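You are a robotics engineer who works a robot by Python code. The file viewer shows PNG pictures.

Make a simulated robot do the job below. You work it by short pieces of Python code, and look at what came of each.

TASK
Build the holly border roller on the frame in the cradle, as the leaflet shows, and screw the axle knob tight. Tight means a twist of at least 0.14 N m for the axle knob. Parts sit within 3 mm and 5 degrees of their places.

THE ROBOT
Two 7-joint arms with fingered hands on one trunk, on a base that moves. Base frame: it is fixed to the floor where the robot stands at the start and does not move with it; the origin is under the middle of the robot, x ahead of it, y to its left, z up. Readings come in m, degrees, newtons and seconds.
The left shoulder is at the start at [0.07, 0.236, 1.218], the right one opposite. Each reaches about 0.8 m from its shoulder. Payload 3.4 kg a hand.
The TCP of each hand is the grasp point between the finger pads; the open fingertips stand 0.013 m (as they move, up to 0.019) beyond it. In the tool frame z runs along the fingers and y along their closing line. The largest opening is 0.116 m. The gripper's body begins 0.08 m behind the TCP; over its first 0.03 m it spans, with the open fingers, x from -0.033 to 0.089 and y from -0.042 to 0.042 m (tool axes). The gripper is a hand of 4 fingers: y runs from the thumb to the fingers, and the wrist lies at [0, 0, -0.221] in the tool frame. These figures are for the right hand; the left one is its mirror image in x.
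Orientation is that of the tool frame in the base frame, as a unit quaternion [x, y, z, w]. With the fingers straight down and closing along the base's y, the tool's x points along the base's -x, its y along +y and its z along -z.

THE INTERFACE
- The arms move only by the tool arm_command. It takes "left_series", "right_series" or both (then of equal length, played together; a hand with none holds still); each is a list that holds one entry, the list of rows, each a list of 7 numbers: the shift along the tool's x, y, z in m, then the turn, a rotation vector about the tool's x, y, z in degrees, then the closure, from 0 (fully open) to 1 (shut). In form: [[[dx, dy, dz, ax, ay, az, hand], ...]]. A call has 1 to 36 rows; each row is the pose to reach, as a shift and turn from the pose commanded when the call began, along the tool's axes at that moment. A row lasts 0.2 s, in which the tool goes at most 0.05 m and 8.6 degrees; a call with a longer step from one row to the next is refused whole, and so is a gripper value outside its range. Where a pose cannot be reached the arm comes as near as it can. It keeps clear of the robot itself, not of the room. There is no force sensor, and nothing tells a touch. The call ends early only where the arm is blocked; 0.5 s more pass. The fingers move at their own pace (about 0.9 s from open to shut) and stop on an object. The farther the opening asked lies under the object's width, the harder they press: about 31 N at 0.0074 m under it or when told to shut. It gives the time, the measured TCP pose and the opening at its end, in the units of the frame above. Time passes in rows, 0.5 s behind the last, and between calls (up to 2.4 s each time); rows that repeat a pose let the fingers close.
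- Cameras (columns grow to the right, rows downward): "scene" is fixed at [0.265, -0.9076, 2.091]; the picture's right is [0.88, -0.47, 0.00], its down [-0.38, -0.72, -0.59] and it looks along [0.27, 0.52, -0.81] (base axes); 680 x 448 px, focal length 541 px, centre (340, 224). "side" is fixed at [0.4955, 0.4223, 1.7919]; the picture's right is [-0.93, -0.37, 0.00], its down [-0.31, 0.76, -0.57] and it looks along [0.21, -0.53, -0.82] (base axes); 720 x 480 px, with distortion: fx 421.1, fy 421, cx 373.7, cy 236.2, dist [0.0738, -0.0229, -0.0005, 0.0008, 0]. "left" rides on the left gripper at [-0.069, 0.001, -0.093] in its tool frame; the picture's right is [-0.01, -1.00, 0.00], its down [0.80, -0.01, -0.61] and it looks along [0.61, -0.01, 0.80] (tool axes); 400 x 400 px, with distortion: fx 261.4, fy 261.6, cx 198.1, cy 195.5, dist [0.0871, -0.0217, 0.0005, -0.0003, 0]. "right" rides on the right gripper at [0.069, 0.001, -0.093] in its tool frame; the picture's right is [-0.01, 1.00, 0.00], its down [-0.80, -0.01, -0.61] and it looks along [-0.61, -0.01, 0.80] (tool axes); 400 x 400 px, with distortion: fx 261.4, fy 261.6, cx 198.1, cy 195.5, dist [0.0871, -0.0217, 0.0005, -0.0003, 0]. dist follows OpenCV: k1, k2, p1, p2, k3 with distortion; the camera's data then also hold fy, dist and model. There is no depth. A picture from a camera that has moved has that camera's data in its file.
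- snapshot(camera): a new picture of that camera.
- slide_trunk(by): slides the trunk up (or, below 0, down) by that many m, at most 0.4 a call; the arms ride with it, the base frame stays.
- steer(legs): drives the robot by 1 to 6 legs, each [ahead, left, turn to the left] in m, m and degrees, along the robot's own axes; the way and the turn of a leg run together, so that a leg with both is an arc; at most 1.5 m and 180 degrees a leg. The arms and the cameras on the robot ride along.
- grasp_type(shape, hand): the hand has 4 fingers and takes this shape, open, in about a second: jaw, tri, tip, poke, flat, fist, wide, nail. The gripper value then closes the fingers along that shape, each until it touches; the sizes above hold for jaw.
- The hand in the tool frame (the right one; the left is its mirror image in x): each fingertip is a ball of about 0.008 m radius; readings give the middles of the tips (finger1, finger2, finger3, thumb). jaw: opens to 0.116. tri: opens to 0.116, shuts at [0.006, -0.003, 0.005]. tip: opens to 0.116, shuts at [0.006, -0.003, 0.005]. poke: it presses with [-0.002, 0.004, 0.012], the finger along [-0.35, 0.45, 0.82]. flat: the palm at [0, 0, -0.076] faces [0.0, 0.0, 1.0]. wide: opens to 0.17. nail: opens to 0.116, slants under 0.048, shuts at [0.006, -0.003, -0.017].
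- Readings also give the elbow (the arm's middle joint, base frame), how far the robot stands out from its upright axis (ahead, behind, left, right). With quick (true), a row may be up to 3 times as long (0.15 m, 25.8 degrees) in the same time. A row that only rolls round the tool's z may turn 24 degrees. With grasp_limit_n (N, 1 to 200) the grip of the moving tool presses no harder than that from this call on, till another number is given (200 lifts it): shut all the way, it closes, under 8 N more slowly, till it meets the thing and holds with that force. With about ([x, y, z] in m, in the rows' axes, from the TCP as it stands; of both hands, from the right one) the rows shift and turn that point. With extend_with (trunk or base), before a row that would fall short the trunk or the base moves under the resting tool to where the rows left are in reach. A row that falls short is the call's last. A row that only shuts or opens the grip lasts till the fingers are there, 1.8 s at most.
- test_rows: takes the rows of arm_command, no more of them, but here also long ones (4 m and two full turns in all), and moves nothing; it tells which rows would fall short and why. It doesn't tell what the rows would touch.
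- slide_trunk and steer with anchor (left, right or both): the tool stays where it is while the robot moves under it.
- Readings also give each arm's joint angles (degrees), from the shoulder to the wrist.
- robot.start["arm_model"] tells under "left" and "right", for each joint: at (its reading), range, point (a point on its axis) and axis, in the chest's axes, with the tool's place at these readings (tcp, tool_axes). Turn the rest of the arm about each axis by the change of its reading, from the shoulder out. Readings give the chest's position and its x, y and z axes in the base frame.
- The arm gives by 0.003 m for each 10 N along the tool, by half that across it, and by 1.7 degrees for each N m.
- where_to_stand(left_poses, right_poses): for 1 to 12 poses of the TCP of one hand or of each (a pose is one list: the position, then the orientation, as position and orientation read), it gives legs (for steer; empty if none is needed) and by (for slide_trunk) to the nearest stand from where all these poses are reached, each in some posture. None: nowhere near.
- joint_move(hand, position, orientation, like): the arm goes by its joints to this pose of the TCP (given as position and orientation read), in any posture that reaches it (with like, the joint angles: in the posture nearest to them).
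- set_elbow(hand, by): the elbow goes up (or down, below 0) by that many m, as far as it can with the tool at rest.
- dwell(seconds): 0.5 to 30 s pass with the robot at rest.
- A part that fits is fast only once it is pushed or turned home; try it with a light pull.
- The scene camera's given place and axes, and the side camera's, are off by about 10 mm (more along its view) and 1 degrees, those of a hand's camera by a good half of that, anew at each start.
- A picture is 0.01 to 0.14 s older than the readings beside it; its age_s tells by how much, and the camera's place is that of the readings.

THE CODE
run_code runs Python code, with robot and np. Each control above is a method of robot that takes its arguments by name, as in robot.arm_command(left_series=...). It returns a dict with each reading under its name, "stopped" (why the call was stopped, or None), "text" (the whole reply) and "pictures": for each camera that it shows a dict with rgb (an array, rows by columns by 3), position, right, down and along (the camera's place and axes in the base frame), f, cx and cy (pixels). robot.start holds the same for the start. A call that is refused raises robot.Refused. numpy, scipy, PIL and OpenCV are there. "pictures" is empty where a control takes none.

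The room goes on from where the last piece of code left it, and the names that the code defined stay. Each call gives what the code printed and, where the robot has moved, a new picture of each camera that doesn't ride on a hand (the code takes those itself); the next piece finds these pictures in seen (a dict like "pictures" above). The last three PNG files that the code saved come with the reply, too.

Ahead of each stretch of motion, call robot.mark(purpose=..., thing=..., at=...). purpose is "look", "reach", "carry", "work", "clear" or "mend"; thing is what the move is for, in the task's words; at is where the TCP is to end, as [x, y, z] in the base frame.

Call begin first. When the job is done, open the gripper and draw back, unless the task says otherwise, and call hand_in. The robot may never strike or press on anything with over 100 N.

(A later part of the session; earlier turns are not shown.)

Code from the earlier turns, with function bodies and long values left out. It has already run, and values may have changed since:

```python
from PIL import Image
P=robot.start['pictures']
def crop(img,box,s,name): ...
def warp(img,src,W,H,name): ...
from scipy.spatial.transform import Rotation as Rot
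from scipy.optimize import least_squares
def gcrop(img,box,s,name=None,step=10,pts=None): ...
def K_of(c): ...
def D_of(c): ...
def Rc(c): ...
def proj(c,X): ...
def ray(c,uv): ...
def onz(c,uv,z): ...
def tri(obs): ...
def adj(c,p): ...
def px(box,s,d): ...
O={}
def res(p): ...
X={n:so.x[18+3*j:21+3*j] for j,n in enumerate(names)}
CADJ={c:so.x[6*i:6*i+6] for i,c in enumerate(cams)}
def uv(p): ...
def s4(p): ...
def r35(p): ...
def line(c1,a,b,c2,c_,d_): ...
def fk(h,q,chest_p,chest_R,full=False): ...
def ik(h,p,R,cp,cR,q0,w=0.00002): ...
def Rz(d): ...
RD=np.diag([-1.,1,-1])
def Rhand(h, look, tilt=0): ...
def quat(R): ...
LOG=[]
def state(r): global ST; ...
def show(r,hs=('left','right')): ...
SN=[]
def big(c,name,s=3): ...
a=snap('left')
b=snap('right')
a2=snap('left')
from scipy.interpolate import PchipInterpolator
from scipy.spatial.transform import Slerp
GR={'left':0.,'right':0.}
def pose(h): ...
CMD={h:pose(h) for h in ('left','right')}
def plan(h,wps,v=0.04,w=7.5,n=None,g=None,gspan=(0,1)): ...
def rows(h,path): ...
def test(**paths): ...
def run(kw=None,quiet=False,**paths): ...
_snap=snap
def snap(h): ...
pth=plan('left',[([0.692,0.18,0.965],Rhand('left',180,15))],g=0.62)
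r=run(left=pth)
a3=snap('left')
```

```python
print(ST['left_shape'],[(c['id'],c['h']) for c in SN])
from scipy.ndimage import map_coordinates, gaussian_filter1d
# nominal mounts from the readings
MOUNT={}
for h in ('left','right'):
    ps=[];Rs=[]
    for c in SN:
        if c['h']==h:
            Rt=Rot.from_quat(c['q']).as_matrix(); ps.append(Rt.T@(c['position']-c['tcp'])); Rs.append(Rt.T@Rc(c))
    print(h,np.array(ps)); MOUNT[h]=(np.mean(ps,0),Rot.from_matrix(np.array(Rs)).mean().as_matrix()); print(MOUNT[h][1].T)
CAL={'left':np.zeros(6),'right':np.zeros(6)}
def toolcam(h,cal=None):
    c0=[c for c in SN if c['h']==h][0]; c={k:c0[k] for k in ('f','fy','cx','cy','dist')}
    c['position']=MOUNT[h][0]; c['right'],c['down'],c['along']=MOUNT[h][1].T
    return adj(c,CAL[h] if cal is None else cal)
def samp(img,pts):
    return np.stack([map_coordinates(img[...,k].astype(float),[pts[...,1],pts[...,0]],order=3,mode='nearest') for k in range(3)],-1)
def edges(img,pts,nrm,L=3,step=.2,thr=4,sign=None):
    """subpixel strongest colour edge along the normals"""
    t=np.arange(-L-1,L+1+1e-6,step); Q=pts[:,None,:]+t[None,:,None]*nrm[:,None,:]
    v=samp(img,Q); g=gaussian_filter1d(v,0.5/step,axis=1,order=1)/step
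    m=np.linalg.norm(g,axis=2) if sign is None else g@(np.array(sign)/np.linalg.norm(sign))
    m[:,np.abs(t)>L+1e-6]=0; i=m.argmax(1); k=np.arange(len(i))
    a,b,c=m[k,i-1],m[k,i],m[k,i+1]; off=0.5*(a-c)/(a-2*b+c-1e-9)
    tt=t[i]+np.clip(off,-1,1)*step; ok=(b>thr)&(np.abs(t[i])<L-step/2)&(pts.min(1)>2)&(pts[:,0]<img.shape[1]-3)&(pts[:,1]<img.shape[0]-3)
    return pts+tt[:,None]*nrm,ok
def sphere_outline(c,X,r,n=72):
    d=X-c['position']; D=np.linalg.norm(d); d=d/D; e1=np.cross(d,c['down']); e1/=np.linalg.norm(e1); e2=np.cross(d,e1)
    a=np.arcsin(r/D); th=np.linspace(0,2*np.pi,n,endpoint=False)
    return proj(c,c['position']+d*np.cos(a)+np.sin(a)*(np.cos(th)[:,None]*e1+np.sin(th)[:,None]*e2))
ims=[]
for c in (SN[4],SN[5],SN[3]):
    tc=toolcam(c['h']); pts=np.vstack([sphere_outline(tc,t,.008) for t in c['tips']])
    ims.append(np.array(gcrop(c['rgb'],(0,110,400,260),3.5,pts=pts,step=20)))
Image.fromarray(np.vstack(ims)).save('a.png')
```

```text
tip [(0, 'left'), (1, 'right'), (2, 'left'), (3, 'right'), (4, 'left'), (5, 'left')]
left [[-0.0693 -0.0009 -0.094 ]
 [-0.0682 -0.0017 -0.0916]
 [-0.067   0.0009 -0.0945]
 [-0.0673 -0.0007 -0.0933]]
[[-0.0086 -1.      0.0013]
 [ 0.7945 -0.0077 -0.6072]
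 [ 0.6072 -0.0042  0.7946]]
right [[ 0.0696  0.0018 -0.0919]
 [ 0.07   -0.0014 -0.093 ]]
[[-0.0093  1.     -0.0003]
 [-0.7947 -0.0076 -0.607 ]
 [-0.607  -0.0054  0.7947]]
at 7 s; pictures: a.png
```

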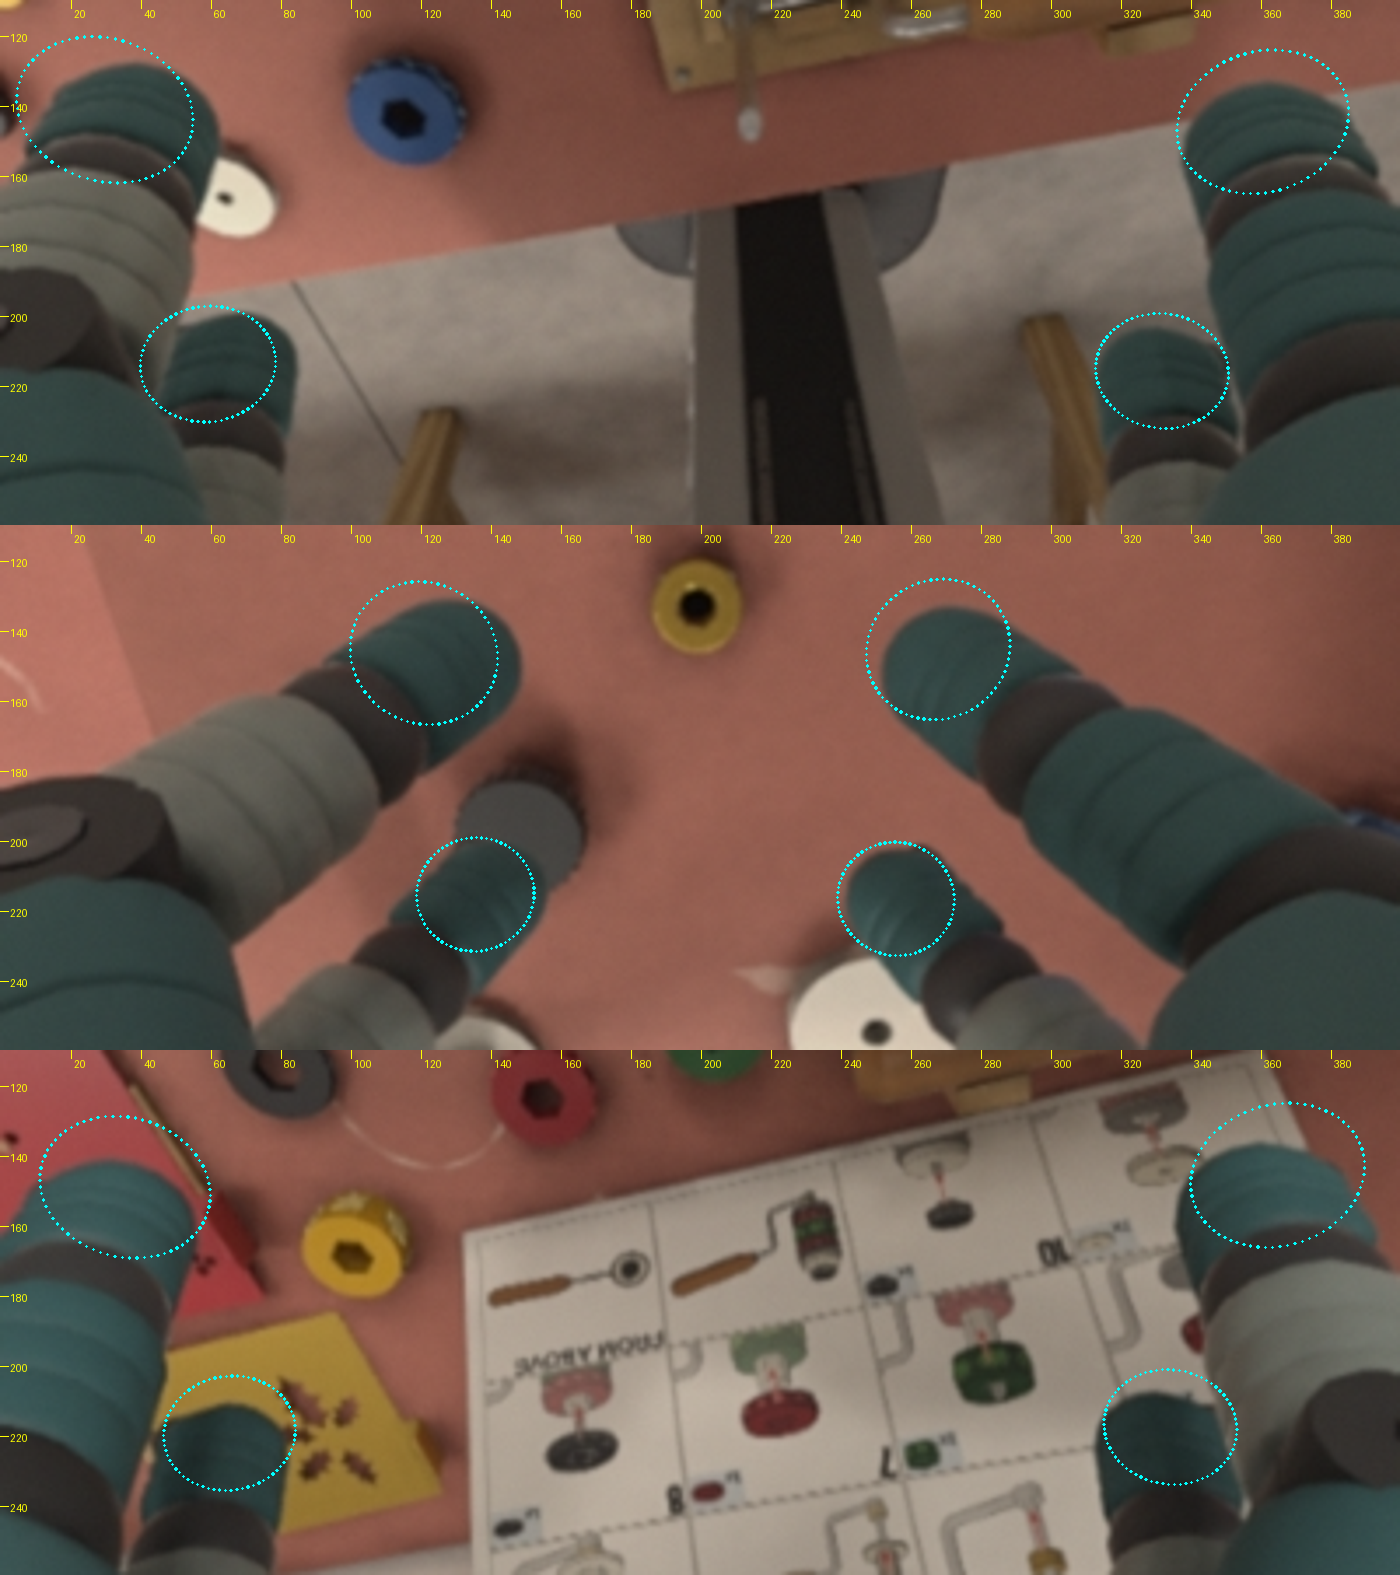

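```python
MOUNT['left']=(np.array([-.0688,.0005,-.0932]),MOUNT['left'][1]); MOUNT['right']=(np.array([.069,.0005,-.0929]),MOUNT['right'][1])
VD={}   # per-view pose corrections
def toolpose(c,d=None):
    h=c['h']; Rt=Rc(c)@MOUNT[h][1].T
    Rt=Rot.from_matrix(np.array([Rt,Rot.from_quat(c['q']).as_matrix()])).mean().as_matrix()
    p=0.5*(c['tcp']+c['position']-Rt@MOUNT[h][0])
    d=VD.get(c['id'],np.zeros(6)) if d is None else d
    return p+d[:3],Rot.from_rotvec(d[3:]).as_matrix()@Rt
def place(h,p,Rt,cal=None):
    t=toolcam(h,cal); o=dict(t); o['position']=p+Rt@t['position']
    for k in('right','down','along'): o[k]=Rt@t[k]
    return o
def cam(c,d=None,cal=None):
    if c['h'] in ('scene','side'): o=adj(c,CADJ[c['h']] if d is None else d)
    else: o=place(c['h'],*toolpose(c,d),cal)
    o['rgb']=c['rgb']; return o
def circ3(Xc,r,th,B=np.eye(3)): return Xc+r*(np.cos(th)[:,None]*B[:,0]+np.sin(th)[:,None]*B[:,1])
def onplane(c,uv_,X0_,n):
    d=ray(c,uv_); t=((X0_-c['position'])@n)/(d@n); return c['position']+d*t[:,None]
def fitcirc(c,Xc,r,L=(3,1.5,1.2),arcs=None,B=np.eye(3),fixr=False,thr=3,sign=None,n=90):
    Xc=np.array(Xc,float); th=np.linspace(0,2*np.pi,n,endpoint=False)
    for l in L:
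        p=proj(c,circ3(Xc,r,th,B)); tg=proj(c,circ3(Xc,r,th+.01,B))-p; nr=np.c_[tg[:,1],-tg[:,0]]; nr/=np.linalg.norm(nr,axis=1)[:,None]
        c0=proj(c,Xc)[0]; nr*=np.sign(((p-c0)*nr).sum(1))[:,None]
        e,ok=edges(c['rgb'],p,nr,l,thr=thr,sign=sign)
        if arcs is not None:
            an=np.degrees(np.arctan2(-(p-c0)[:,1],(p-c0)[:,0]))%360   # picture angle, 90 = up
            ok&=np.any([((an-a0)%360)<=((a1-a0)%360) for a0,a1 in arcs],axis=0)
        e=e[ok]; W=(onplane(c,e,Xc,B[:,2])-Xc)@B[:,:2]; sc=c['f']/np.linalg.norm(Xc-c['position'])
        s=least_squares(lambda q:(np.linalg.norm(W-q[:2],axis=1)-(r if fixr else q[2]))*sc,[0,0,r],loss='cauchy',f_scale=.25,x_scale=1e-3)
        Xc=Xc+B[:,:2]@s.x[:2]; r=r if fixr else s.x[2]
    return dict(X=Xc,r=r,e=e,uv=proj(c,Xc)[0],rms=np.median(np.abs(s.fun)),n=len(e))
def hexpts(Xc,a,ang,B=np.eye(3),m=10,span=.75):
    P_=[];N_=[]
    for k in range(6):
        t=np.radians(ang+60*k); nn=np.cos(t)*B[:,0]+np.sin(t)*B[:,1]; tt=np.cross(B[:,2],nn)
        for s in np.linspace(-span,span,m): P_.append(Xc+a*nn+s*a*np.tan(np.pi/6)*tt); N_.append(tt)
    return np.array(P_),np.array(N_)
def fithex(c,Xc,a,ang=None,L=(2.5,1.5,1.2),B=np.eye(3),thr=2,sign=None,sides=range(6),fixa=False):
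    """ang: azimuth of a flat's normal (mod 60); a: half width across flats"""
    Xc=np.array(Xc,float)
    def get(Xc,a,ang):
        Q,T=hexpts(Xc,a,ang,B); p=proj(c,Q); tg=proj(c,Q+1e-4*T)-p; nr=np.c_[tg[:,1],-tg[:,0]]; nr/=np.linalg.norm(nr,axis=1)[:,None]
        nr*=np.sign(((p-proj(c,Xc)[0])*nr).sum(1))[:,None]; return p,nr
    if ang is None:
        rs=[fithex(c,Xc,a,t,L,B,thr,sign,sides,fixa) for t in range(0,60,10)]
        return min(rs,key=lambda o:o['cost'])
    ks=np.repeat(np.arange(6),10)
    for l in L:
        p,nr=get(Xc,a,ang); e,ok=edges(c['rgb'],p,nr,l,thr=thr,sign=sign); ok&=np.isin(ks,list(sides)); e=e[ok]; k=ks[ok]
        if len(e)<8: return dict(cost=1e9)
        W=(onplane(c,e,Xc,B[:,2])-Xc)@B[:,:2]; sc=c['f']/np.linalg.norm(Xc-c['position'])
        def f(q):
            t=np.radians(q[3]+60*k); return ((W[:,0]-q[0])*np.cos(t)+(W[:,1]-q[1])*np.sin(t)-(a if fixa else q[2]))*sc
        s=least_squares(f,[0,0,a,ang],loss='cauchy',f_scale=.25,x_scale=[1e-3,1e-3,1e-3,5])
        Xc=Xc+B[:,:2]@s.x[:2]; a=a if fixa else s.x[2]; ang=s.x[3]
    return dict(X=Xc,a=a,ang=ang%60,e=e,uv=proj(c,Xc)[0],rms=np.median(np.abs(s.fun)),n=len(e),cost=s.cost+0.1*(60-len(e)))
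def pr(n,o): print(n,{k:(np.round(v,4) if k!='e' else 0) for k,v in o.items() if k!='e'})
def tile(items,name,size=400,cols=4):
    T=[]
    for c,ctr,half,pts in items:
        x0,y0=int(round(ctr[0]-half)),int(round(ctr[1]-half))
        T.append(np.array(gcrop(c['rgb'],(x0,y0,x0+2*half,y0+2*half),size/(2*half),pts=pts).resize((size,size))))
    cols=min(cols,len(T))
    while len(T)%cols: T.append(np.zeros_like(T[0]))
    Image.fromarray(np.vstack([np.hstack(T[i:i+cols]) for i in range(0,len(T),cols)])).save(name)
its=[]; F={}
def fc(i,n,uv0,r,tag='',**k):
    c=cam(SN[i]); o=fitcirc(c,onz(c,[uv0],X[n][2])[0],r,**k); pr((i,n+tag),o); F[(i,n+tag)]=o
    its.append((c,o['uv'],int(max(10,1.4*np.abs(o['e']-o['uv']).max())),o['e'])); return o
def fh(i,n,uv0,a=.009,**k):
    c=cam(SN[i]); o=fithex(c,onz(c,[uv0],X[n][2])[0],a,**k); pr((i,n),o); F[(i,n)]=o
    its.append((c,o['uv'],int(max(10,1.6*np.abs(o['e']-o['uv']).max())),o['e'])); return o
fc(5,'brass',(198.5,132.7),.0095,'_o'); fc(5,'brass',(198.5,132.7),.0037); fh(5,'redL',(113.5,32)); fc(5,'cap',(250,254.5),.0037); fc(5,'core',(108,340),.0037,arcs=[(200,120)])
fh(4,'blue',(114.5,143.5)); fc(4,'cap',(63.5,166),.0037,L=(1.5,1)); fh(3,'green',(204,103)); fh(3,'redR',(154.5,123.3)); fh(3,'blackR',(78.5,115)); fh(3,'yellow',(100.3,169)); fh(1,'blue',(297.7,187.3))
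tile(its,'a.png',350)
```

```text
(5, 'brass_o') {'X': array([0.6982, 0.1801, 0.8724]), 'r': np.float64(0.0096), 'uv': array([198.6461, 133.3963]), 'rms': np.float64(0.138), 'n': np.int64(88)}
(5, 'brass') {'X': array([0.6984, 0.1801, 0.8724]), 'r': np.float64(0.0038), 'uv': array([198.7526, 133.2107]), 'rms': np.float64(0.0574), 'n': np.int64(90)}
(5, 'redL') {'X': array([0.7602, 0.2344, 0.8767]), 'a': np.float64(0.0099), 'ang': np.float64(29.6264), 'uv': array([113.7036,  31.7319]), 'rms': np.float64(0.0637), 'n': np.int64(60), 'cost': np.float64(0.1789)}
(5, 'cap') {'X': array([0.5897, 0.132 , 0.8722]), 'r': np.float64(0.0038), 'uv': array([250.0107, 254.6512]), 'rms': np.float64(0.0322), 'n': np.int64(90)}
(5, 'core') {'X': array([0.5707, 0.2405, 0.9427]), 'r': np.float64(0.0039), 'uv': array([106.9516, 339.8638]), 'rms': np.float64(0.0367), 'n': np.int64(60)}
(4, 'blue') {'X': array([0.6272, 0.0214, 0.8759]), 'a': np.float64(0.0096), 'ang': np.float64(6.2037), 'uv': array([114.7925, 143.6763]), 'rms': np.float64(0.0503), 'n': np.int64(60), 'cost': np.float64(0.1289)}
(4, 'cap') {'X': array([0.5915, 0.1237, 0.8722]), 'r': np.float64(0.0031), 'uv': array([ 63.8221, 166.2068]), 'rms': np.float64(0.0403), 'n': np.int64(90)}
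(3, 'green') {'X': array([ 0.6749, -0.4046,  0.8914]), 'a': np.float64(0.0099), 'ang': np.float64(14.1366), 'uv': array([203.7049, 103.079 ]), 'rms': np.float64(0.0406), 'n': np.int64(60), 'cost': np.float64(0.1635)}
(3, 'redR') {'X': array([ 0.7044, -0.4947,  0.8768]), 'a': np.float64(0.0099), 'ang': np.float64(1.6993), 'uv': array([154.4887, 123.6511]), 'rms': np.float64(0.0583), 'n': np.int64(60), 'cost': np.float64(0.2083)}
(3, 'blackR') {'X': array([ 0.6775, -0.6218,  0.8719]), 'a': np.float64(0.0104), 'ang': np.float64(50.8619), 'uv': array([ 78.4343, 115.3704]), 'rms': np.float64(0.1266), 'n': np.int64(60), 'cost': np.float64(0.5267)}
(3, 'yellow') {'X': array([ 0.7751, -0.6143,  0.8902]), 'a': np.float64(0.0098), 'ang': np.float64(51.4184), 'uv': array([100.1944, 168.9553]), 'rms': np.float64(0.0304), 'n': np.int64(60), 'cost': np.float64(0.0613)}
(1, 'blue') {'X': array([0.6227, 0.0231, 0.8759]), 'a': np.float64(0.0097), 'ang': np.float64(3.3597), 'uv': array([297.9761, 188.2884]), 'rms': np.float64(0.0582), 'n': np.int64(60), 'cost': np.float64(0.2251)}
at 7 s; pictures: a.png
```

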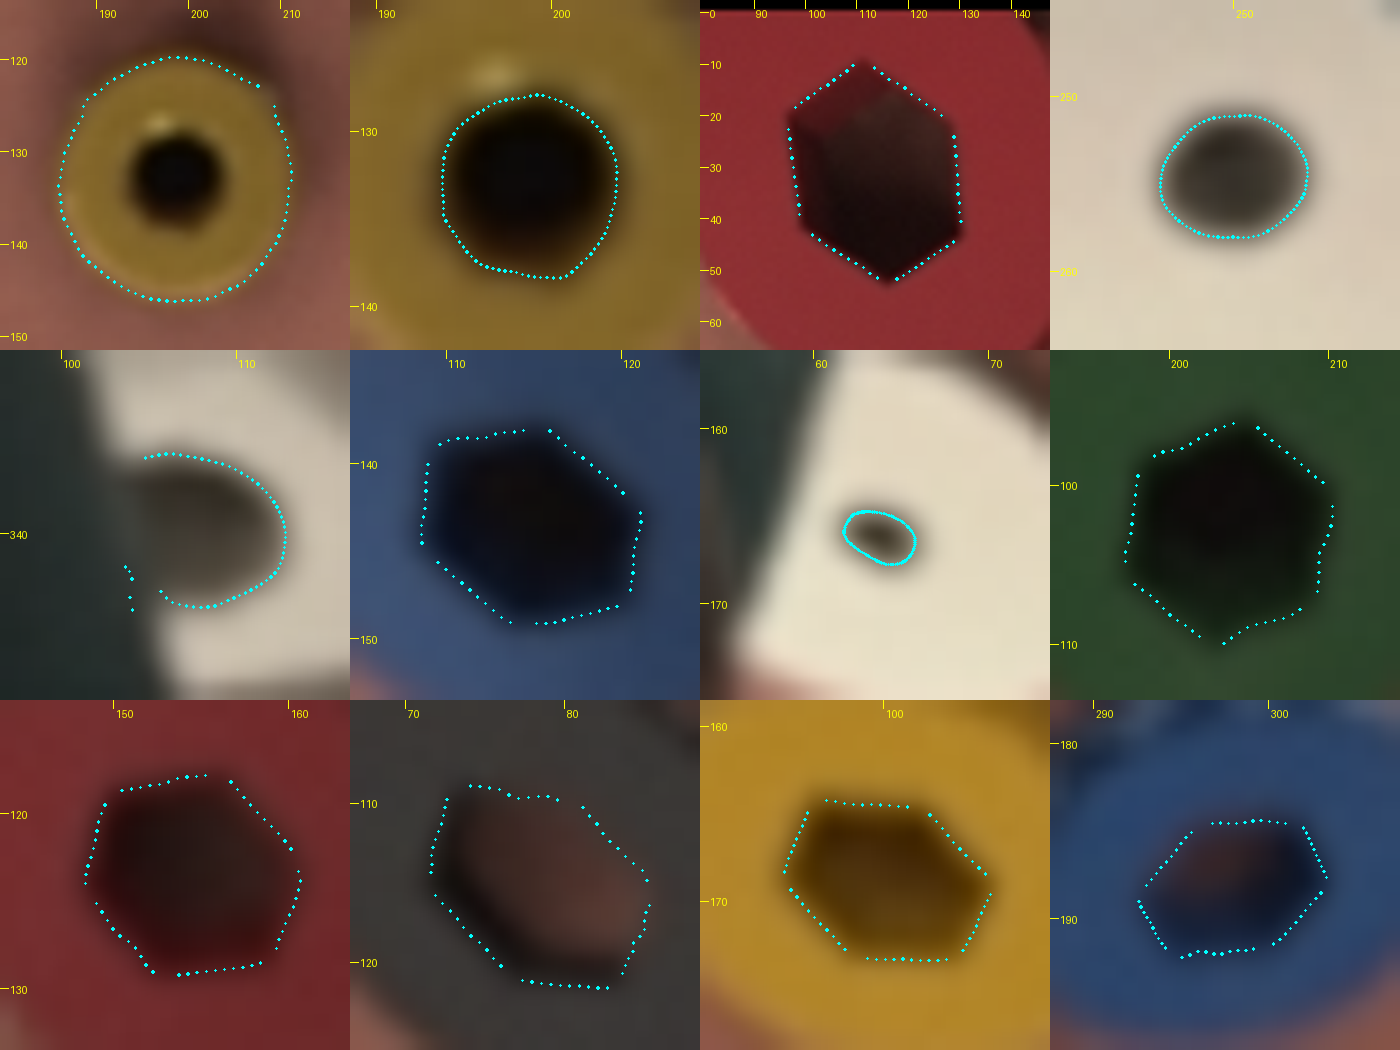

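```python
from scipy.sparse import lil_matrix
for h in ('scene','side'):
    c=dict(P[h]); c['h']=h; c['id']=len(SN); SN.append(c)
ID={'scene':6,'side':7}
OB=[]  # (view,name,uv,sigma)
for h in ('scene','side'):
    for n,u in O[h].items(): OB.append((ID[h],n,np.array(u),.45))
for n,u in O['right'].items():
    if n!='blue': OB.append((1,n,np.array(u),.5))
for (i,n),o in F.items():
    if '_' not in n: OB.append((i,n,o['uv'],.25))
def addp(i,s,d,sig=.5,box=(0,0)):
    for n,u in px(box,s,d).items(): OB.append((i,n,np.array(u),sig))
addp(5,3,dict(sc1=(833,314))); addp(4,2.5,dict(sc1=(86,215),sh1=(268,122),s1=(488,327),lf1=(522,158))); addp(4,2.5,dict(tip=(535,368)),1)
addp(3,3,dict(s2=(736,255),lf1=(1080,327),lf2=(397,486),lt2=(411,998)))
TIPOB=[('left',SN[5]['tips'][0],(128,150)),('left',SN[5]['tips'][1],(139,216.5)),('left',SN[5]['tips'][2],(257.5,217)),('left',SN[5]['tips'][3],(271.5,151.5)),
       ('left',SN[4]['tips'][0],(38,148)),('left',SN[4]['tips'][1],(66,215)),('left',SN[4]['tips'][2],(332,218)),('left',SN[4]['tips'][3],(363,152)),
       ('right',SN[3]['tips'][0],(361,155)),('right',SN[3]['tips'][1],(331,222)),('right',SN[3]['tips'][2],(62,225)),('right',SN[3]['tips'][3],(30,160))]
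EQ=[('redL','redR'),('blackL','blackR'),('sc1','sc2'),('sc1','sh1'),('s1','s2'),('lf1','lf2')]
EXTRA=[]
def BA(verbose=True):
    views=sorted({o[0] for o in OB}); nm=sorted({o[1] for o in OB})
    x0=np.r_[CAL['left'],CAL['right'],np.concatenate([CADJ[SN[v]['h']] if SN[v]['h'] in CADJ and SN[v]['h'] in('scene','side') else VD.get(v,np.zeros(6)) for v in views]),np.concatenate([X[n] for n in nm])]
    o0=12+6*len(views); byv={v:[o for o in OB if o[0]==v] for v in views}
    def f(x,detail=False):
        cal={'left':x[:6],'right':x[6:12]}; Pn={n:x[o0+3*j:o0+3*j+3] for j,n in enumerate(nm)}; out=[]
        for j,v in enumerate(views):
            d=x[12+6*j:18+6*j]; h=SN[v]['h']; c=cam(SN[v],d,cal.get(h)); ob=byv[v]
            e=proj(c,np.array([Pn[o[1]] for o in ob]))-np.array([o[2] for o in ob]); es=e/np.array([o[3] for o in ob])[:,None]
            es=es/(1+(es**2).sum(1,keepdims=True)/9)**.25; out.append(es.ravel())
            if detail: print(v,h,(d[:3]*1e3).round(1),np.degrees(d[3:]).round(2),{o[1]:tuple(float(t) for t in q.round(1)) for o,q in zip(ob,e) if np.linalg.norm(q)>2*o[3]})
            if h in('scene','side'): out.append(d/np.array([.006,.006,.012,.01,.01,.01]))
            else: out.append(d/np.r_[[.0006 if v>1 else .0015]*3,[.0012]*3])
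        for h in cal:
            out.append(cal[h]/np.array([.003,.003,.005,.006,.006,.006])); tc=toolcam(h,cal[h])
            t=[o for o in TIPOB if o[0]==h]; out.append(((proj(tc,np.array([o[1] for o in t]))-np.array([o[2] for o in t]))/4).ravel())
        out.append([(Pn[a][2]-Pn[b][2])/.0004 for a,b in EQ if a in Pn and b in Pn])
        for fn in EXTRA: out.append(np.atleast_1d(fn(Pn)))
        return np.concatenate(out)
    s=least_squares(f,x0,x_scale=1e-3); x=s.x
    CAL['left'],CAL['right']=x[:6].copy(),x[6:12].copy()
    for j,v in enumerate(views):
        if SN[v]['h'] in('scene','side'): CADJ[SN[v]['h']]=x[12+6*j:18+6*j].copy()
        else: VD[v]=x[12+6*j:18+6*j].copy()
    sd=np.sqrt(np.diag(np.linalg.pinv(s.jac.T@s.jac)))
    for j,n in enumerate(nm): X[n]=x[o0+3*j:o0+3*j+3].copy()
    print('cost',s.cost,len(s.fun)-len(x))
    for k,h in enumerate(CAL): print(h,(CAL[h][:3]*1e3).round(2),np.degrees(CAL[h][3:]).round(2),'sd',(sd[6*k:6*k+3]*1e3).round(2),np.degrees(sd[6*k+3:6*k+6]).round(2))
    if verbose:
        f(x,True)
        for j,n in enumerate(nm): print(n,X[n],(sd[o0+3*j:o0+3*j+3]*1e3).round(1))
BA()
```

```text
cost 17.334162570989232 107
left [-0.54 -0.91 -1.24] [-0.12 -0.06 -0.43] sd [0.74 0.75 1.11] [0.21 0.17 0.15]
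right [ 1.57 -4.51  1.08] [-0.13 -0.03  0.26] sd [0.93 0.96 1.12] [0.19 0.16 0.14]
1 right [0.  0.1 0. ] [-0.01 -0.01  0.01] {}
3 right [ 0.   0.2 -0.1] [ 0.01 -0.01 -0.02] {}
4 left [-0.1 -0.   0.1] [0.01 0.01 0.  ] {}
5 left [ 0.  -0.1 -0.1] [ 0.   -0.    0.01] {}
6 scene [  9.8   2.2 -18.4] [0.4  0.93 0.1 ] {}
7 side [-1.5 -3.4 -6.8] [0.22 0.27 0.7 ] {}
blackL [0.8811 0.23   0.8662] [1.6 1.4 1.9]
blackR [ 0.6756 -0.6201  0.8662] [1.8 1.8 1.9]
blue [0.624  0.0258 0.8708] [1.1 1.  1.5]
brass [0.6981 0.1811 0.866 ] [1.  0.9 2.1]
cap [0.5862 0.1307 0.8662] [1.1 0.9 1.6]
core [0.5631 0.2434 0.9373] [1.2 1.  1.5]
green [ 0.6744 -0.4022  0.8849] [1.4 1.1 1.9]
knob [0.6435 0.2239 0.8705] [1.4 1.3 2.4]
lf1 [ 0.7292 -0.1403  0.8621] [1.2 1.  1.7]
lf2 [ 0.778  -0.5574  0.8621] [1.9 1.7 1.7]
lt1 [ 0.8782 -0.1221  1.1211] [1.5 1.2 1.7]
lt2 [ 0.9275 -0.5388  1.122 ] [2.  1.5 1.7]
redL [0.7618 0.2378 0.8706] [1.  1.1 1.9]
redR [ 0.7034 -0.493   0.8707] [1.7 1.4 1.9]
s1 [ 0.6345 -0.1105  0.8686] [1.2 1.  1.6]
s2 [ 0.6595 -0.333   0.8686] [1.4 1.2 1.6]
sc1 [0.7194 0.121  0.8579] [1.  0.9 1.5]
sc2 [0.8785 0.1383 0.8579] [1.5 1.4 1.6]
sh1 [ 0.7585 -0.0021  0.858 ] [1.1 1.  1.6]
tip [ 0.6643 -0.1389  0.9908] [1.1 1.  1.5]
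yellow [ 0.7736 -0.6132  0.8847] [2.  1.8 2.1]
at 7 s; pictures: none, as the robot has not moved
```

```python
PIN=np.array([.0192,0,.0043])
def off(h,c):  # true minus commanded position at picture c
    return toolpose(c)[0]-c['cmd'][0]
print(off('left',SN[5]))
Rb=Rhand('left',180,42)
tgt=np.r_[X['brass'][:2],0.866+0.028]-Rb@PIN-off('left',SN[5])
pth=plan('left',[(tgt,Rb)],g=0.73)
r=run(left=pth); print(r['left_fingertips'])
a=snap('left'); big(a,'a.png',3); print(a['id'],off('left',a))
```

```text
[-0.0039  0.0003  0.0008]
left rows 5 err mm [-3.9  1.5  0.8] deg [-0.15  0.31  0.07]
t 8.5 stopped None base [0.2583, -0.1786, -6.5] chest [0.2586, -0.18, 1.218]
left [0.7095, 0.1823, 0.9101] [-0.001, 0.935, -0.001, 0.356] 0.0319 [82.9, 107.3, -115.8, 132.6, -152.9, 36.8, -26.3] elbow [0.327, 0.3168, 1.2117]
[[-0.0196, 0.0239, 0.0052], [0.0194, 0.0247, 0.0036], [0.0191, -0.0238, 0.0052], [-0.0181, -0.0235, 0.0046]]
8 [-0.0028  0.0009  0.0002]
at 8 s; pictures: scene, side, a.png
```

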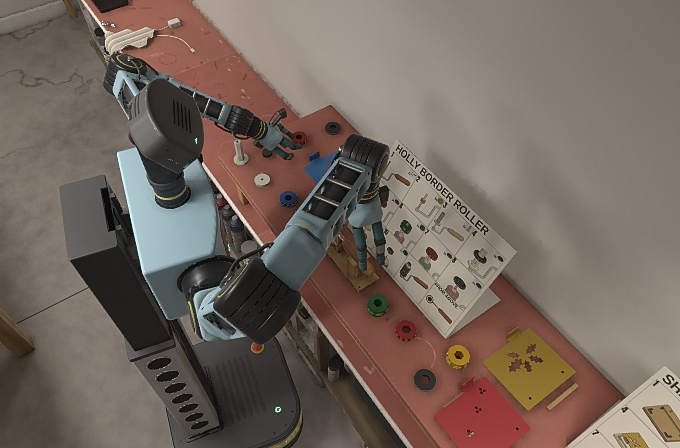

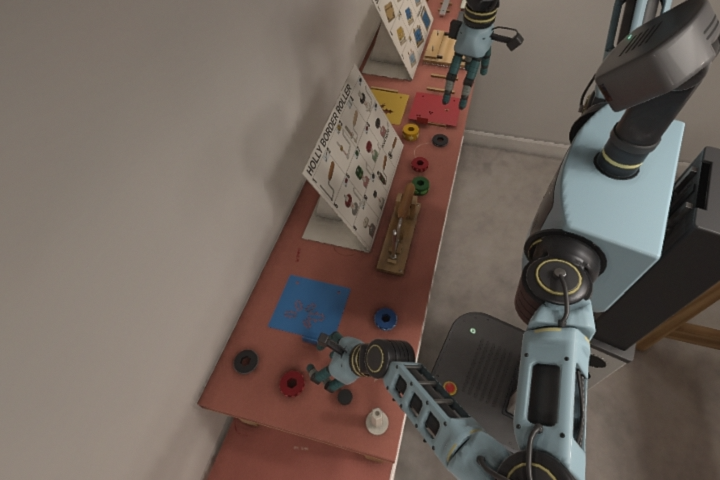

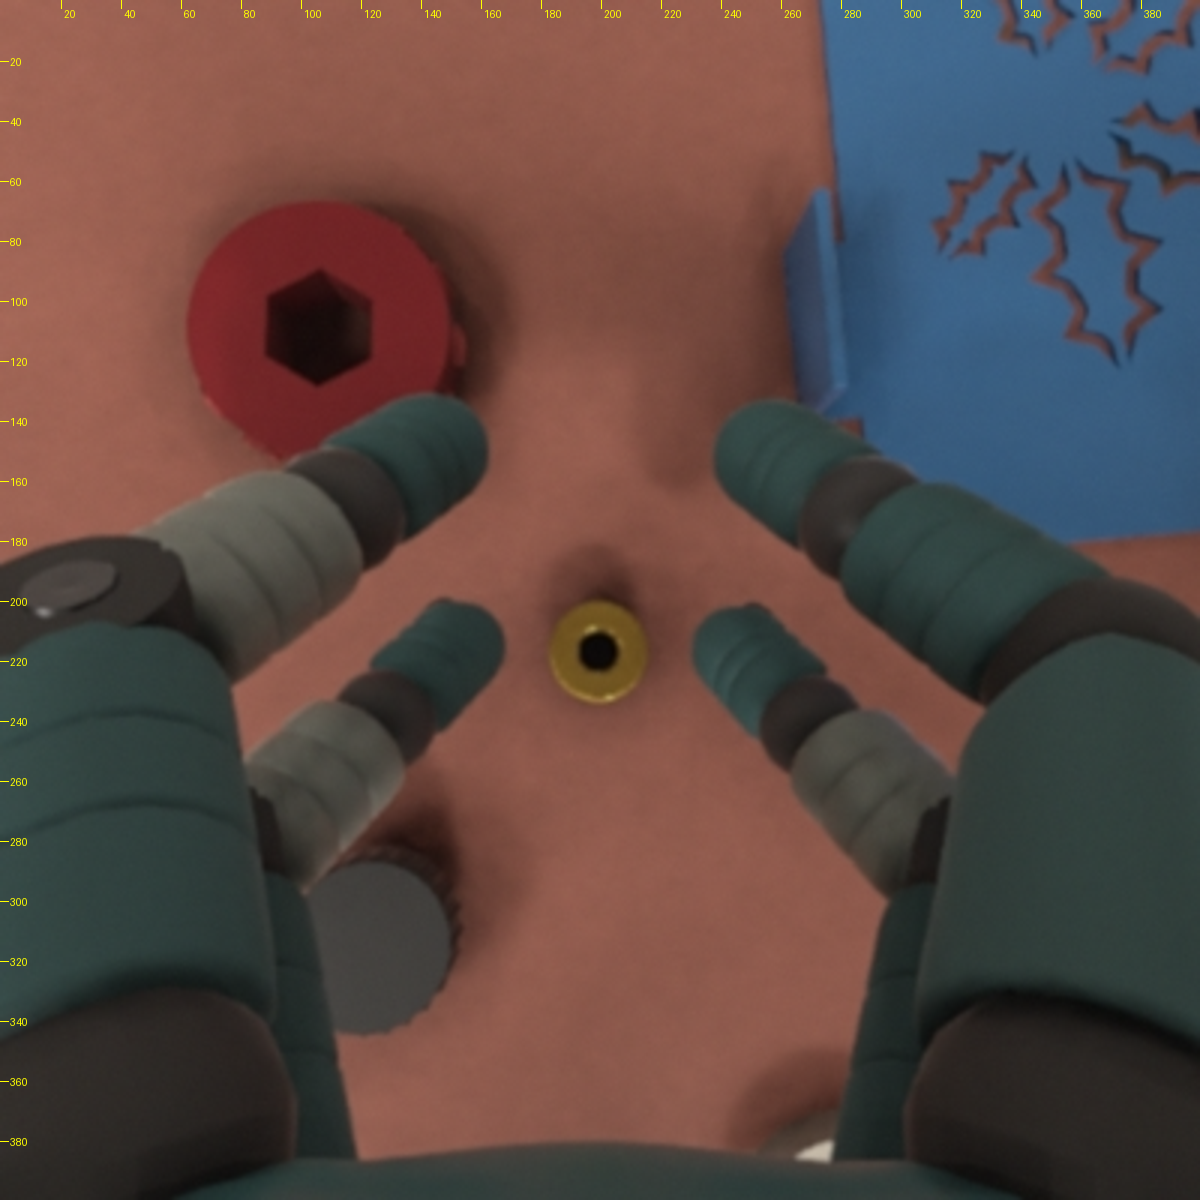

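```python
its=[]
fc(8,'brass',(199,217),.0097,'_o'); fc(8,'brass',(199,217),.0038); fh(8,'redL',(106,109),.0099); fc(8,'redL',(106,109),.025,'_o',arcs=[(30,200)]); fc(5,'redL',(113.7,31.7),.025,'_o',arcs=[(150,250)])
fc(8,'knob',(122,315),.016,arcs=[(10,130)]); fc(5,'knob',(148,199),.016,arcs=[(10,170)]); fc(5,'cap',(250,254.6),.0225,'_o',arcs=[(110,330)])
tile(its,'a.png',350)
tile([(SN[8],(345,95),35,None),(SN[5],(362,30),35,None),(SN[4],(35,30),30,None),(SN[8],(275,105),45,None),(SN[5],(275,70),45,None),(SN[4],(20,65),30,None)],'b.png',450,3)
```

```text
(8, 'brass_o') {'X': array([0.6994, 0.1815, 0.866 ]), 'r': np.float64(0.01), 'uv': array([198.8927, 216.922 ]), 'rms': np.float64(0.1511), 'n': np.int64(90)}
(8, 'brass') {'X': array([0.6995, 0.1814, 0.866 ]), 'r': np.float64(0.004), 'uv': array([199.0292, 216.7442]), 'rms': np.float64(0.0534), 'n': np.int64(90)}
(8, 'redL') {'X': array([0.7633, 0.2382, 0.8706]), 'a': np.float64(0.0103), 'ang': np.float64(29.8506), 'uv': array([105.9779, 108.7369]), 'rms': np.float64(0.0546), 'n': np.int64(60), 'cost': np.float64(0.2016)}
(8, 'redL_o') {'X': array([0.7632, 0.2381, 0.8706]), 'r': np.float64(0.0256), 'uv': array([106.1497, 108.8407]), 'rms': np.float64(0.0721), 'n': np.int64(43)}
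(5, 'redL_o') {'X': array([0.7617, 0.2379, 0.8706]), 'r': np.float64(0.0254), 'uv': array([113.5645,  31.8254]), 'rms': np.float64(0.0599), 'n': np.int64(21)}
(8, 'knob') {'X': array([0.6435, 0.2242, 0.8705]), 'r': np.float64(0.0156), 'uv': array([121.6771, 315.8531]), 'rms': np.float64(0.1046), 'n': np.int64(28)}
(5, 'knob') {'X': array([0.6421, 0.2235, 0.8705]), 'r': np.float64(0.0156), 'uv': array([147.5352, 200.1466]), 'rms': np.float64(0.1252), 'n': np.int64(34)}
(5, 'cap_o') {'X': array([0.5862, 0.1306, 0.8662]), 'r': np.float64(0.0232), 'uv': array([250.0473, 254.6114]), 'rms': np.float64(0.0543), 'n': np.int64(54)}
at 8 s; pictures: a.png, b.png
```

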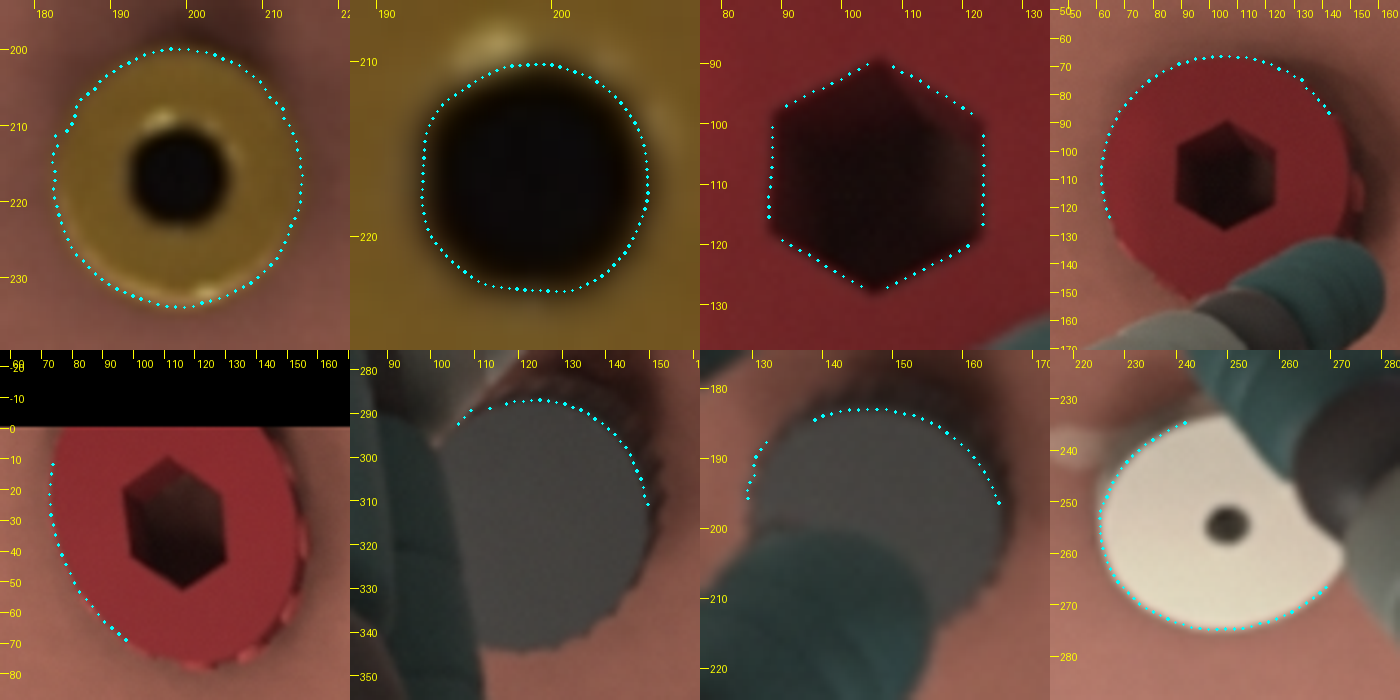

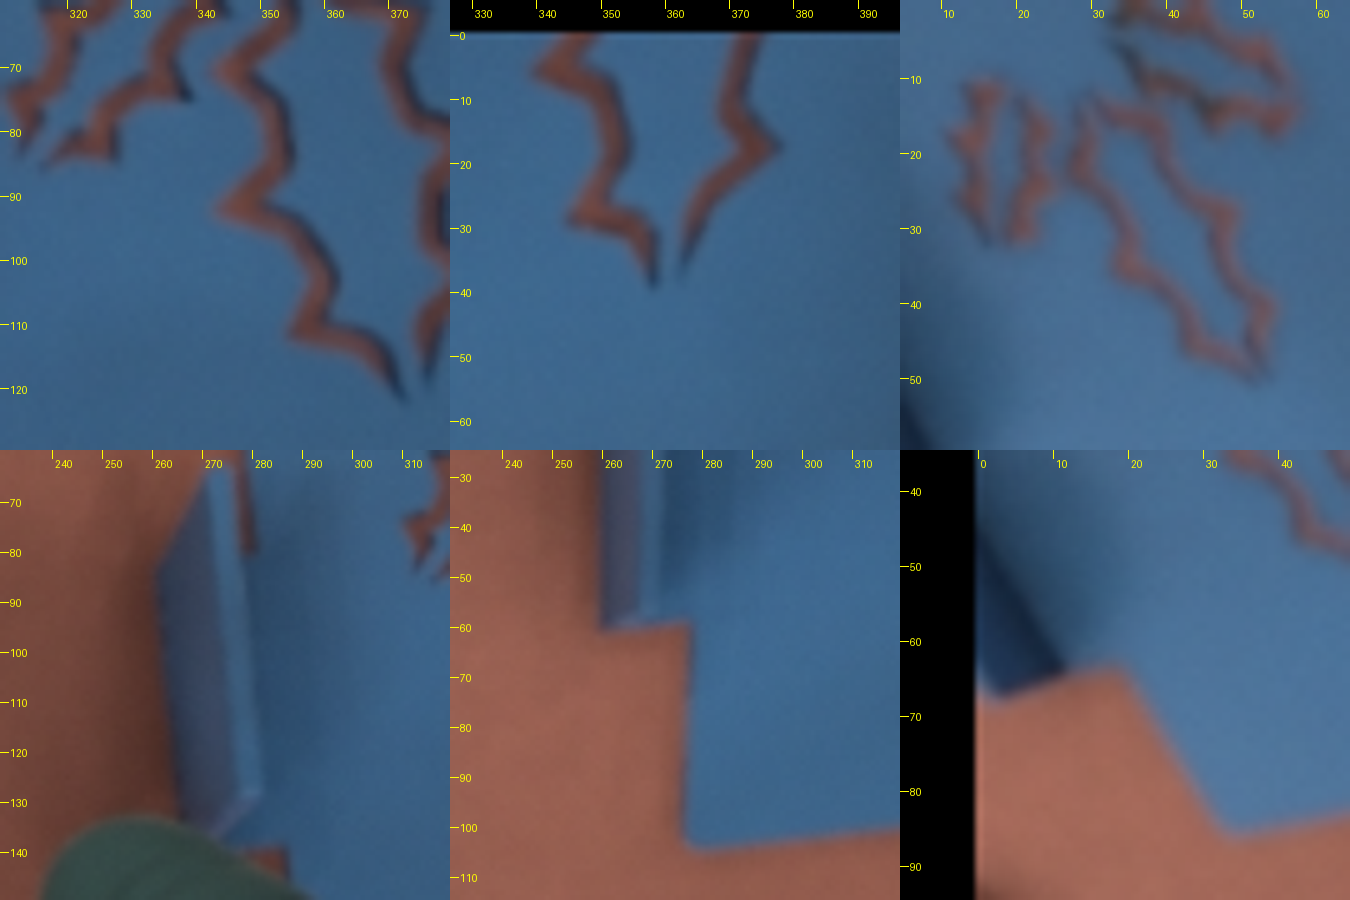

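```python
def addF(i,*ns,sig=.25):
    for n in ns: OB.append((i,n,F[(i,n)]['uv'],sig))
addF(8,'brass','redL'); addF(8,'knob',sig=.5); addF(5,'knob',sig=.5)
addp(8,450/70,dict(k1=(405,403),k2=(287,336),k3=(214,211)),.45,(310,60)); addp(5,450/70,dict(k1=(655-450,291),k2=(565-450,224),k3=(529-450,74)),.45,(327,-5))
addp(8,5,dict(k4=(288,846-450)),.5,(230,60)); addp(5,5,dict(k4=(692-450,622-450)),.5,(230,25)); addp(4,7.5,dict(k4=(1127-900,662-450)),.5,(-10,35))
for n in('k1','k2','k3','k4'):
    X[n]=tri([(cam(SN[o[0]]),o[2]) for o in OB if o[1]==n]); EQ.append(('sc1',n))
TIPOB+=[('left',SN[8]['tips'][0],(142,150)),('left',SN[8]['tips'][1],(151.5,216)),('left',SN[8]['tips'][2],(246.5,217)),('left',SN[8]['tips'][3],(257.5,151.5))]
BA()
def refit(i,n):
    o=F[(i,n)]; c=cam(SN[i]); Xc=onz(c,[o['uv']],X[n.split('_')[0]][2])[0]
    return fithex(c,Xc,o['a'],o['ang']) if 'a' in o else (np.linalg.norm(onz(c,o['e'],Xc[2])-Xc,axis=1))
for n in('brass_o','brass','redL_o'): print(n,[np.median(refit(i,n)).round(5) for i in (5,8)])
for i in(5,8): print(refit(i,'redL')['a'])
p,Rt=toolpose(SN[8]); print('pinch',p+Rt@PIN, off('left',SN[8]))
```

```text
cost 20.879361465900374 133
left [-0.44 -0.69 -1.86] [-0.08 -0.12 -0.42] sd [0.6  0.64 0.94] [0.2  0.14 0.14]
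right [ 1.57 -4.52  0.91] [-0.2  -0.01  0.29] sd [0.93 0.96 1.1 ] [0.18 0.16 0.14]
1 right [0.1 0.1 0.1] [-0.01 -0.01  0.01] {}
3 right [ 0.   0.2 -0.1] [ 0.01 -0.01 -0.02] {}
4 left [-0.2 -0.   0.1] [0.01 0.01 0.01] {}
5 left [0.5 0.  0.1] [-0.   -0.02  0.01] {}
6 scene [  9.9   2.2 -18.1] [0.43 0.93 0.12] {}
7 side [-1.7 -3.9 -7.1] [0.22 0.25 0.74] {}
8 left [-0.5 -0.1 -0.3] [0.01 0.01 0.  ] {}
blackL [0.8817 0.23   0.867 ] [1.4 1.3 1.8]
blackR [ 0.6758 -0.6196  0.867 ] [1.8 1.7 1.7]
blue [0.6245 0.0261 0.8716] [0.9 0.8 1.4]
brass [0.6988 0.1814 0.8672] [0.7 0.7 1.8]
cap [0.5868 0.1309 0.8669] [0.9 0.8 1.4]
core [0.5638 0.2436 0.9381] [1.  0.8 1.3]
green [ 0.6747 -0.4019  0.8855] [1.4 1.1 1.8]
k1 [0.7611 0.0721 0.8588] [0.8 0.9 1.3]
k2 [0.7675 0.0832 0.8589] [0.8 0.9 1.3]
k3 [0.7802 0.0902 0.8589] [0.9 0.9 1.3]
k4 [0.7502 0.1252 0.8588] [0.8 0.7 1.2]
knob [0.6435 0.2237 0.8725] [0.8 0.8 1.7]
lf1 [ 0.7296 -0.1401  0.8629] [1.  0.9 1.5]
lf2 [ 0.7783 -0.557   0.8628] [1.9 1.6 1.5]
lt1 [ 0.8785 -0.1221  1.1219] [1.4 1.2 1.5]
lt2 [ 0.9276 -0.5387  1.1227] [2.  1.4 1.6]
redL [0.7625 0.238  0.8714] [0.8 0.8 1.4]
redR [ 0.7037 -0.4926  0.8714] [1.6 1.3 1.4]
s1 [ 0.635  -0.1102  0.8693] [1.1 0.9 1.4]
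s2 [ 0.6599 -0.3327  0.8693] [1.3 1.1 1.4]
sc1 [0.72   0.1212 0.8588] [0.8 0.8 1.2]
sc2 [0.8791 0.1383 0.8588] [1.3 1.3 1.3]
sh1 [ 0.759  -0.0019  0.8589] [0.9 0.9 1.3]
tip [ 0.6647 -0.1387  0.9915] [1.  0.9 1.3]
yellow [ 0.7738 -0.6128  0.8854] [1.9 1.7 2. ]
brass_o [np.float64(0.00996), np.float64(0.00999)]
brass [np.float64(0.00396), np.float64(0.00399)]
redL_o [np.float64(0.02546), np.float64(0.02559)]
0.010236956822382176
0.010271955587896444
pinch [0.6986 0.1816 0.8932] [-0.0032  0.0008 -0.0001]
at 8 s; pictures: none, as the robot has not moved
```

```python
def mv(h,d,R=None,**k): return plan(h,[(CMD[h][0]+np.array(d,float),R)],**k)
def hold(path,g=None,n=1): return path+[(path[-1][0],path[-1][1],path[-1][2] if g is None else g)]*n
def still(h,g): return [(CMD[h][0],CMD[h][1],g)]
r=run(left=mv('left',[0.0002,0,-0.028],n=3)); print(r['left_fingertips'])
a=snap('left')
r=run(left=still('left',1.0),kw=dict(grasp_limit_n=8)); print(r['left_fingertips'])
b=snap('left')
tile([(a,(200,200),100,None),(b,(200,200),100,None)],'a.png',700)
for c in (a,b):
    p,Rt=toolpose(c); print(c['id'],p+Rt@PIN)
```

```text
left rows 3 err mm [-3.2 -0.2  3.4] deg [0.11 0.06 0.04]
t 9.8 stopped None base [0.2583, -0.1786, -6.5] chest [0.2575, -0.181, 1.2185]
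left [0.7104, 0.1806, 0.8847] [0.0, 0.934, 0.001, 0.358] 0.032 [83.1, 103.9, -120.8, 129.6, -161.3, 34.9, -18.8] elbow [0.34, 0.3196, 1.2096]
[[-0.0196, 0.0239, 0.0052], [0.0194, 0.0247, 0.0036], [0.0195, -0.0231, 0.0039], [-0.0181, -0.0235, 0.0046]]
left rows 1 err mm [-3.2 -1.4  2.6] deg [-0.21  0.06 -0.08]
t 15.0 stopped None base [0.2583, -0.1786, -6.5] chest [0.2575, -0.1813, 1.2184]
left [0.7104, 0.1794, 0.8839] [0.0, 0.934, -0.002, 0.358] 0.0045 [83.1, 103.9, -120.9, 129.5, -161.2, 34.6, -18.6] elbow [0.34, 0.3196, 1.2096]
[[-0.0186, 0.0072, 0.0046], [0.0187, 0.014, 0.0032], [0.0178, -0.0155, 0.0024], [-0.0195, -0.0055, 0.004]]
9 [0.699  0.181  0.8687]
10 [0.6982 0.1789 0.8685]
at 15 s; pictures: scene, side, a.png
```

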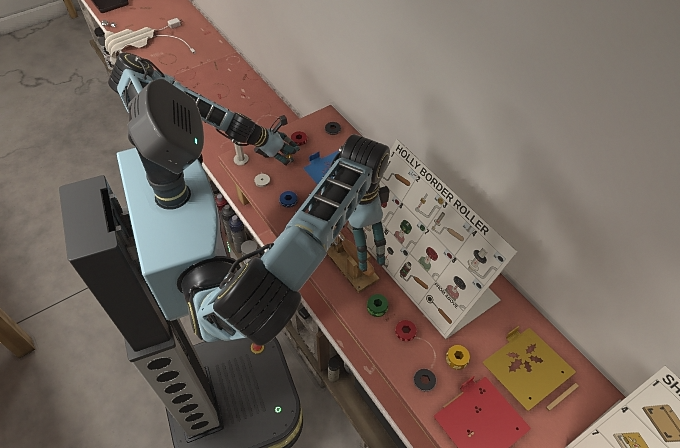

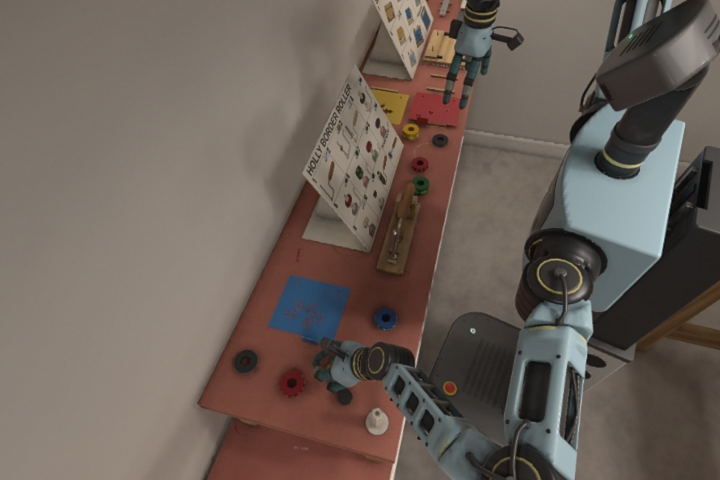

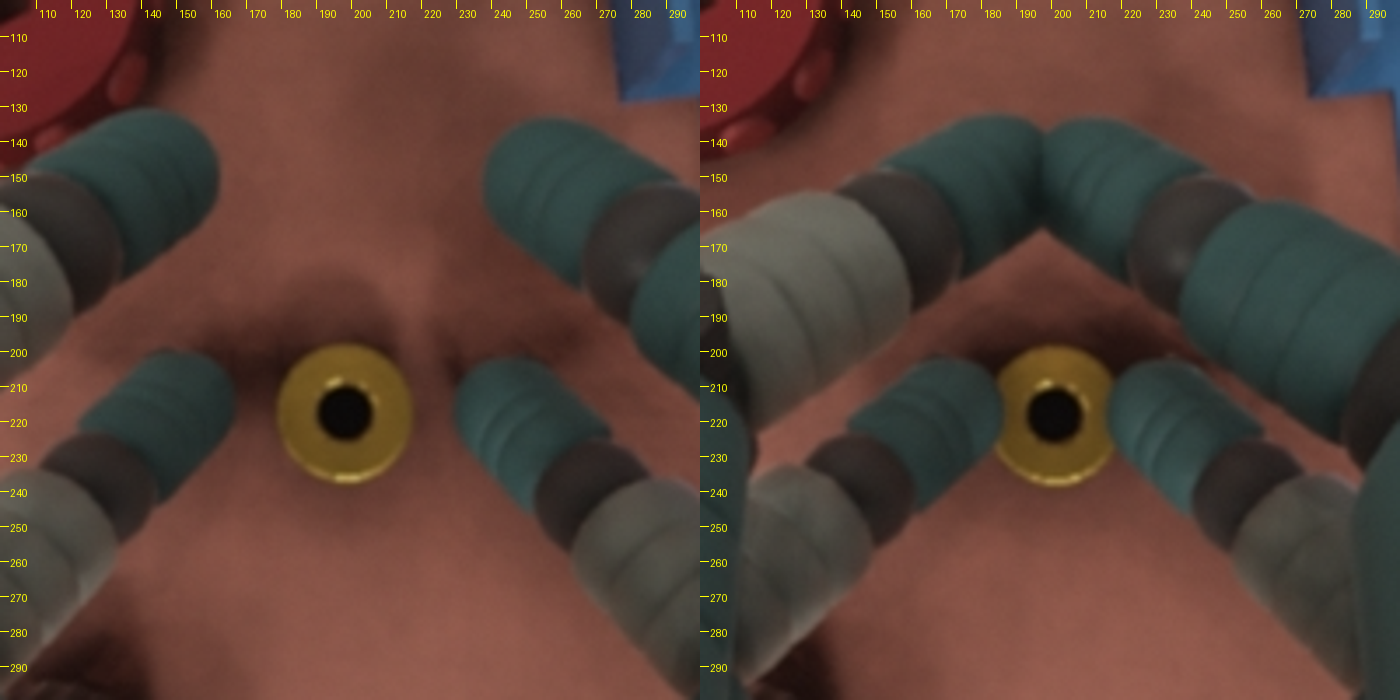

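```python
its=[]
fc(9,'brass',(198,217.5),.01,'_o'); fc(9,'brass',(198,217.5),.004); fc(10,'brass',(201,218),.01,'_o',arcs=[(45,135),(225,315)]); fc(10,'brass',(201,218),.004)
for i in (9,10):
    u=proj(cam(SN[i]),X['redL'])[0]; fh(i,'redL',u,.01025,ang=30)
tile(its,'a.png',350)
big(SN[9],'b.png',3)
tile([(SN[9],(195,215),45,None),(SN[10],(200,215),45,None)],'c.png',720)
```

```text
(9, 'brass_o') {'X': array([0.699 , 0.1816, 0.8672]), 'r': np.float64(0.01), 'uv': array([198.0352, 217.5494]), 'rms': np.float64(0.1131), 'n': np.int64(90)}
(9, 'brass') {'X': array([0.699 , 0.1815, 0.8672]), 'r': np.float64(0.0041), 'uv': array([198.1533, 217.5531]), 'rms': np.float64(0.0566), 'n': np.int64(90)}
(10, 'brass_o') {'X': array([0.6979, 0.1779, 0.8672]), 'r': np.float64(0.0101), 'uv': array([201.0233, 218.1848]), 'rms': np.float64(0.043), 'n': np.int64(46)}
(10, 'brass') {'X': array([0.6979, 0.178 , 0.8672]), 'r': np.float64(0.0041), 'uv': array([200.9286, 218.1838]), 'rms': np.float64(0.0535), 'n': np.int64(90)}
(9, 'redL') {'X': array([0.7625, 0.238 , 0.8714]), 'a': np.float64(0.0103), 'ang': np.float64(30.0544), 'uv': array([87.8044, 89.8273]), 'rms': np.float64(0.0555), 'n': np.int64(60), 'cost': np.float64(0.1649)}
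(10, 'redL') {'X': array([0.7623, 0.2379, 0.8714]), 'a': np.float64(0.0103), 'ang': np.float64(29.9015), 'uv': array([83.2631, 88.0408]), 'rms': np.float64(0.0351), 'n': np.int64(60), 'cost': np.float64(0.1532)}
at 15 s; pictures: a.png, b.png, c.png
```

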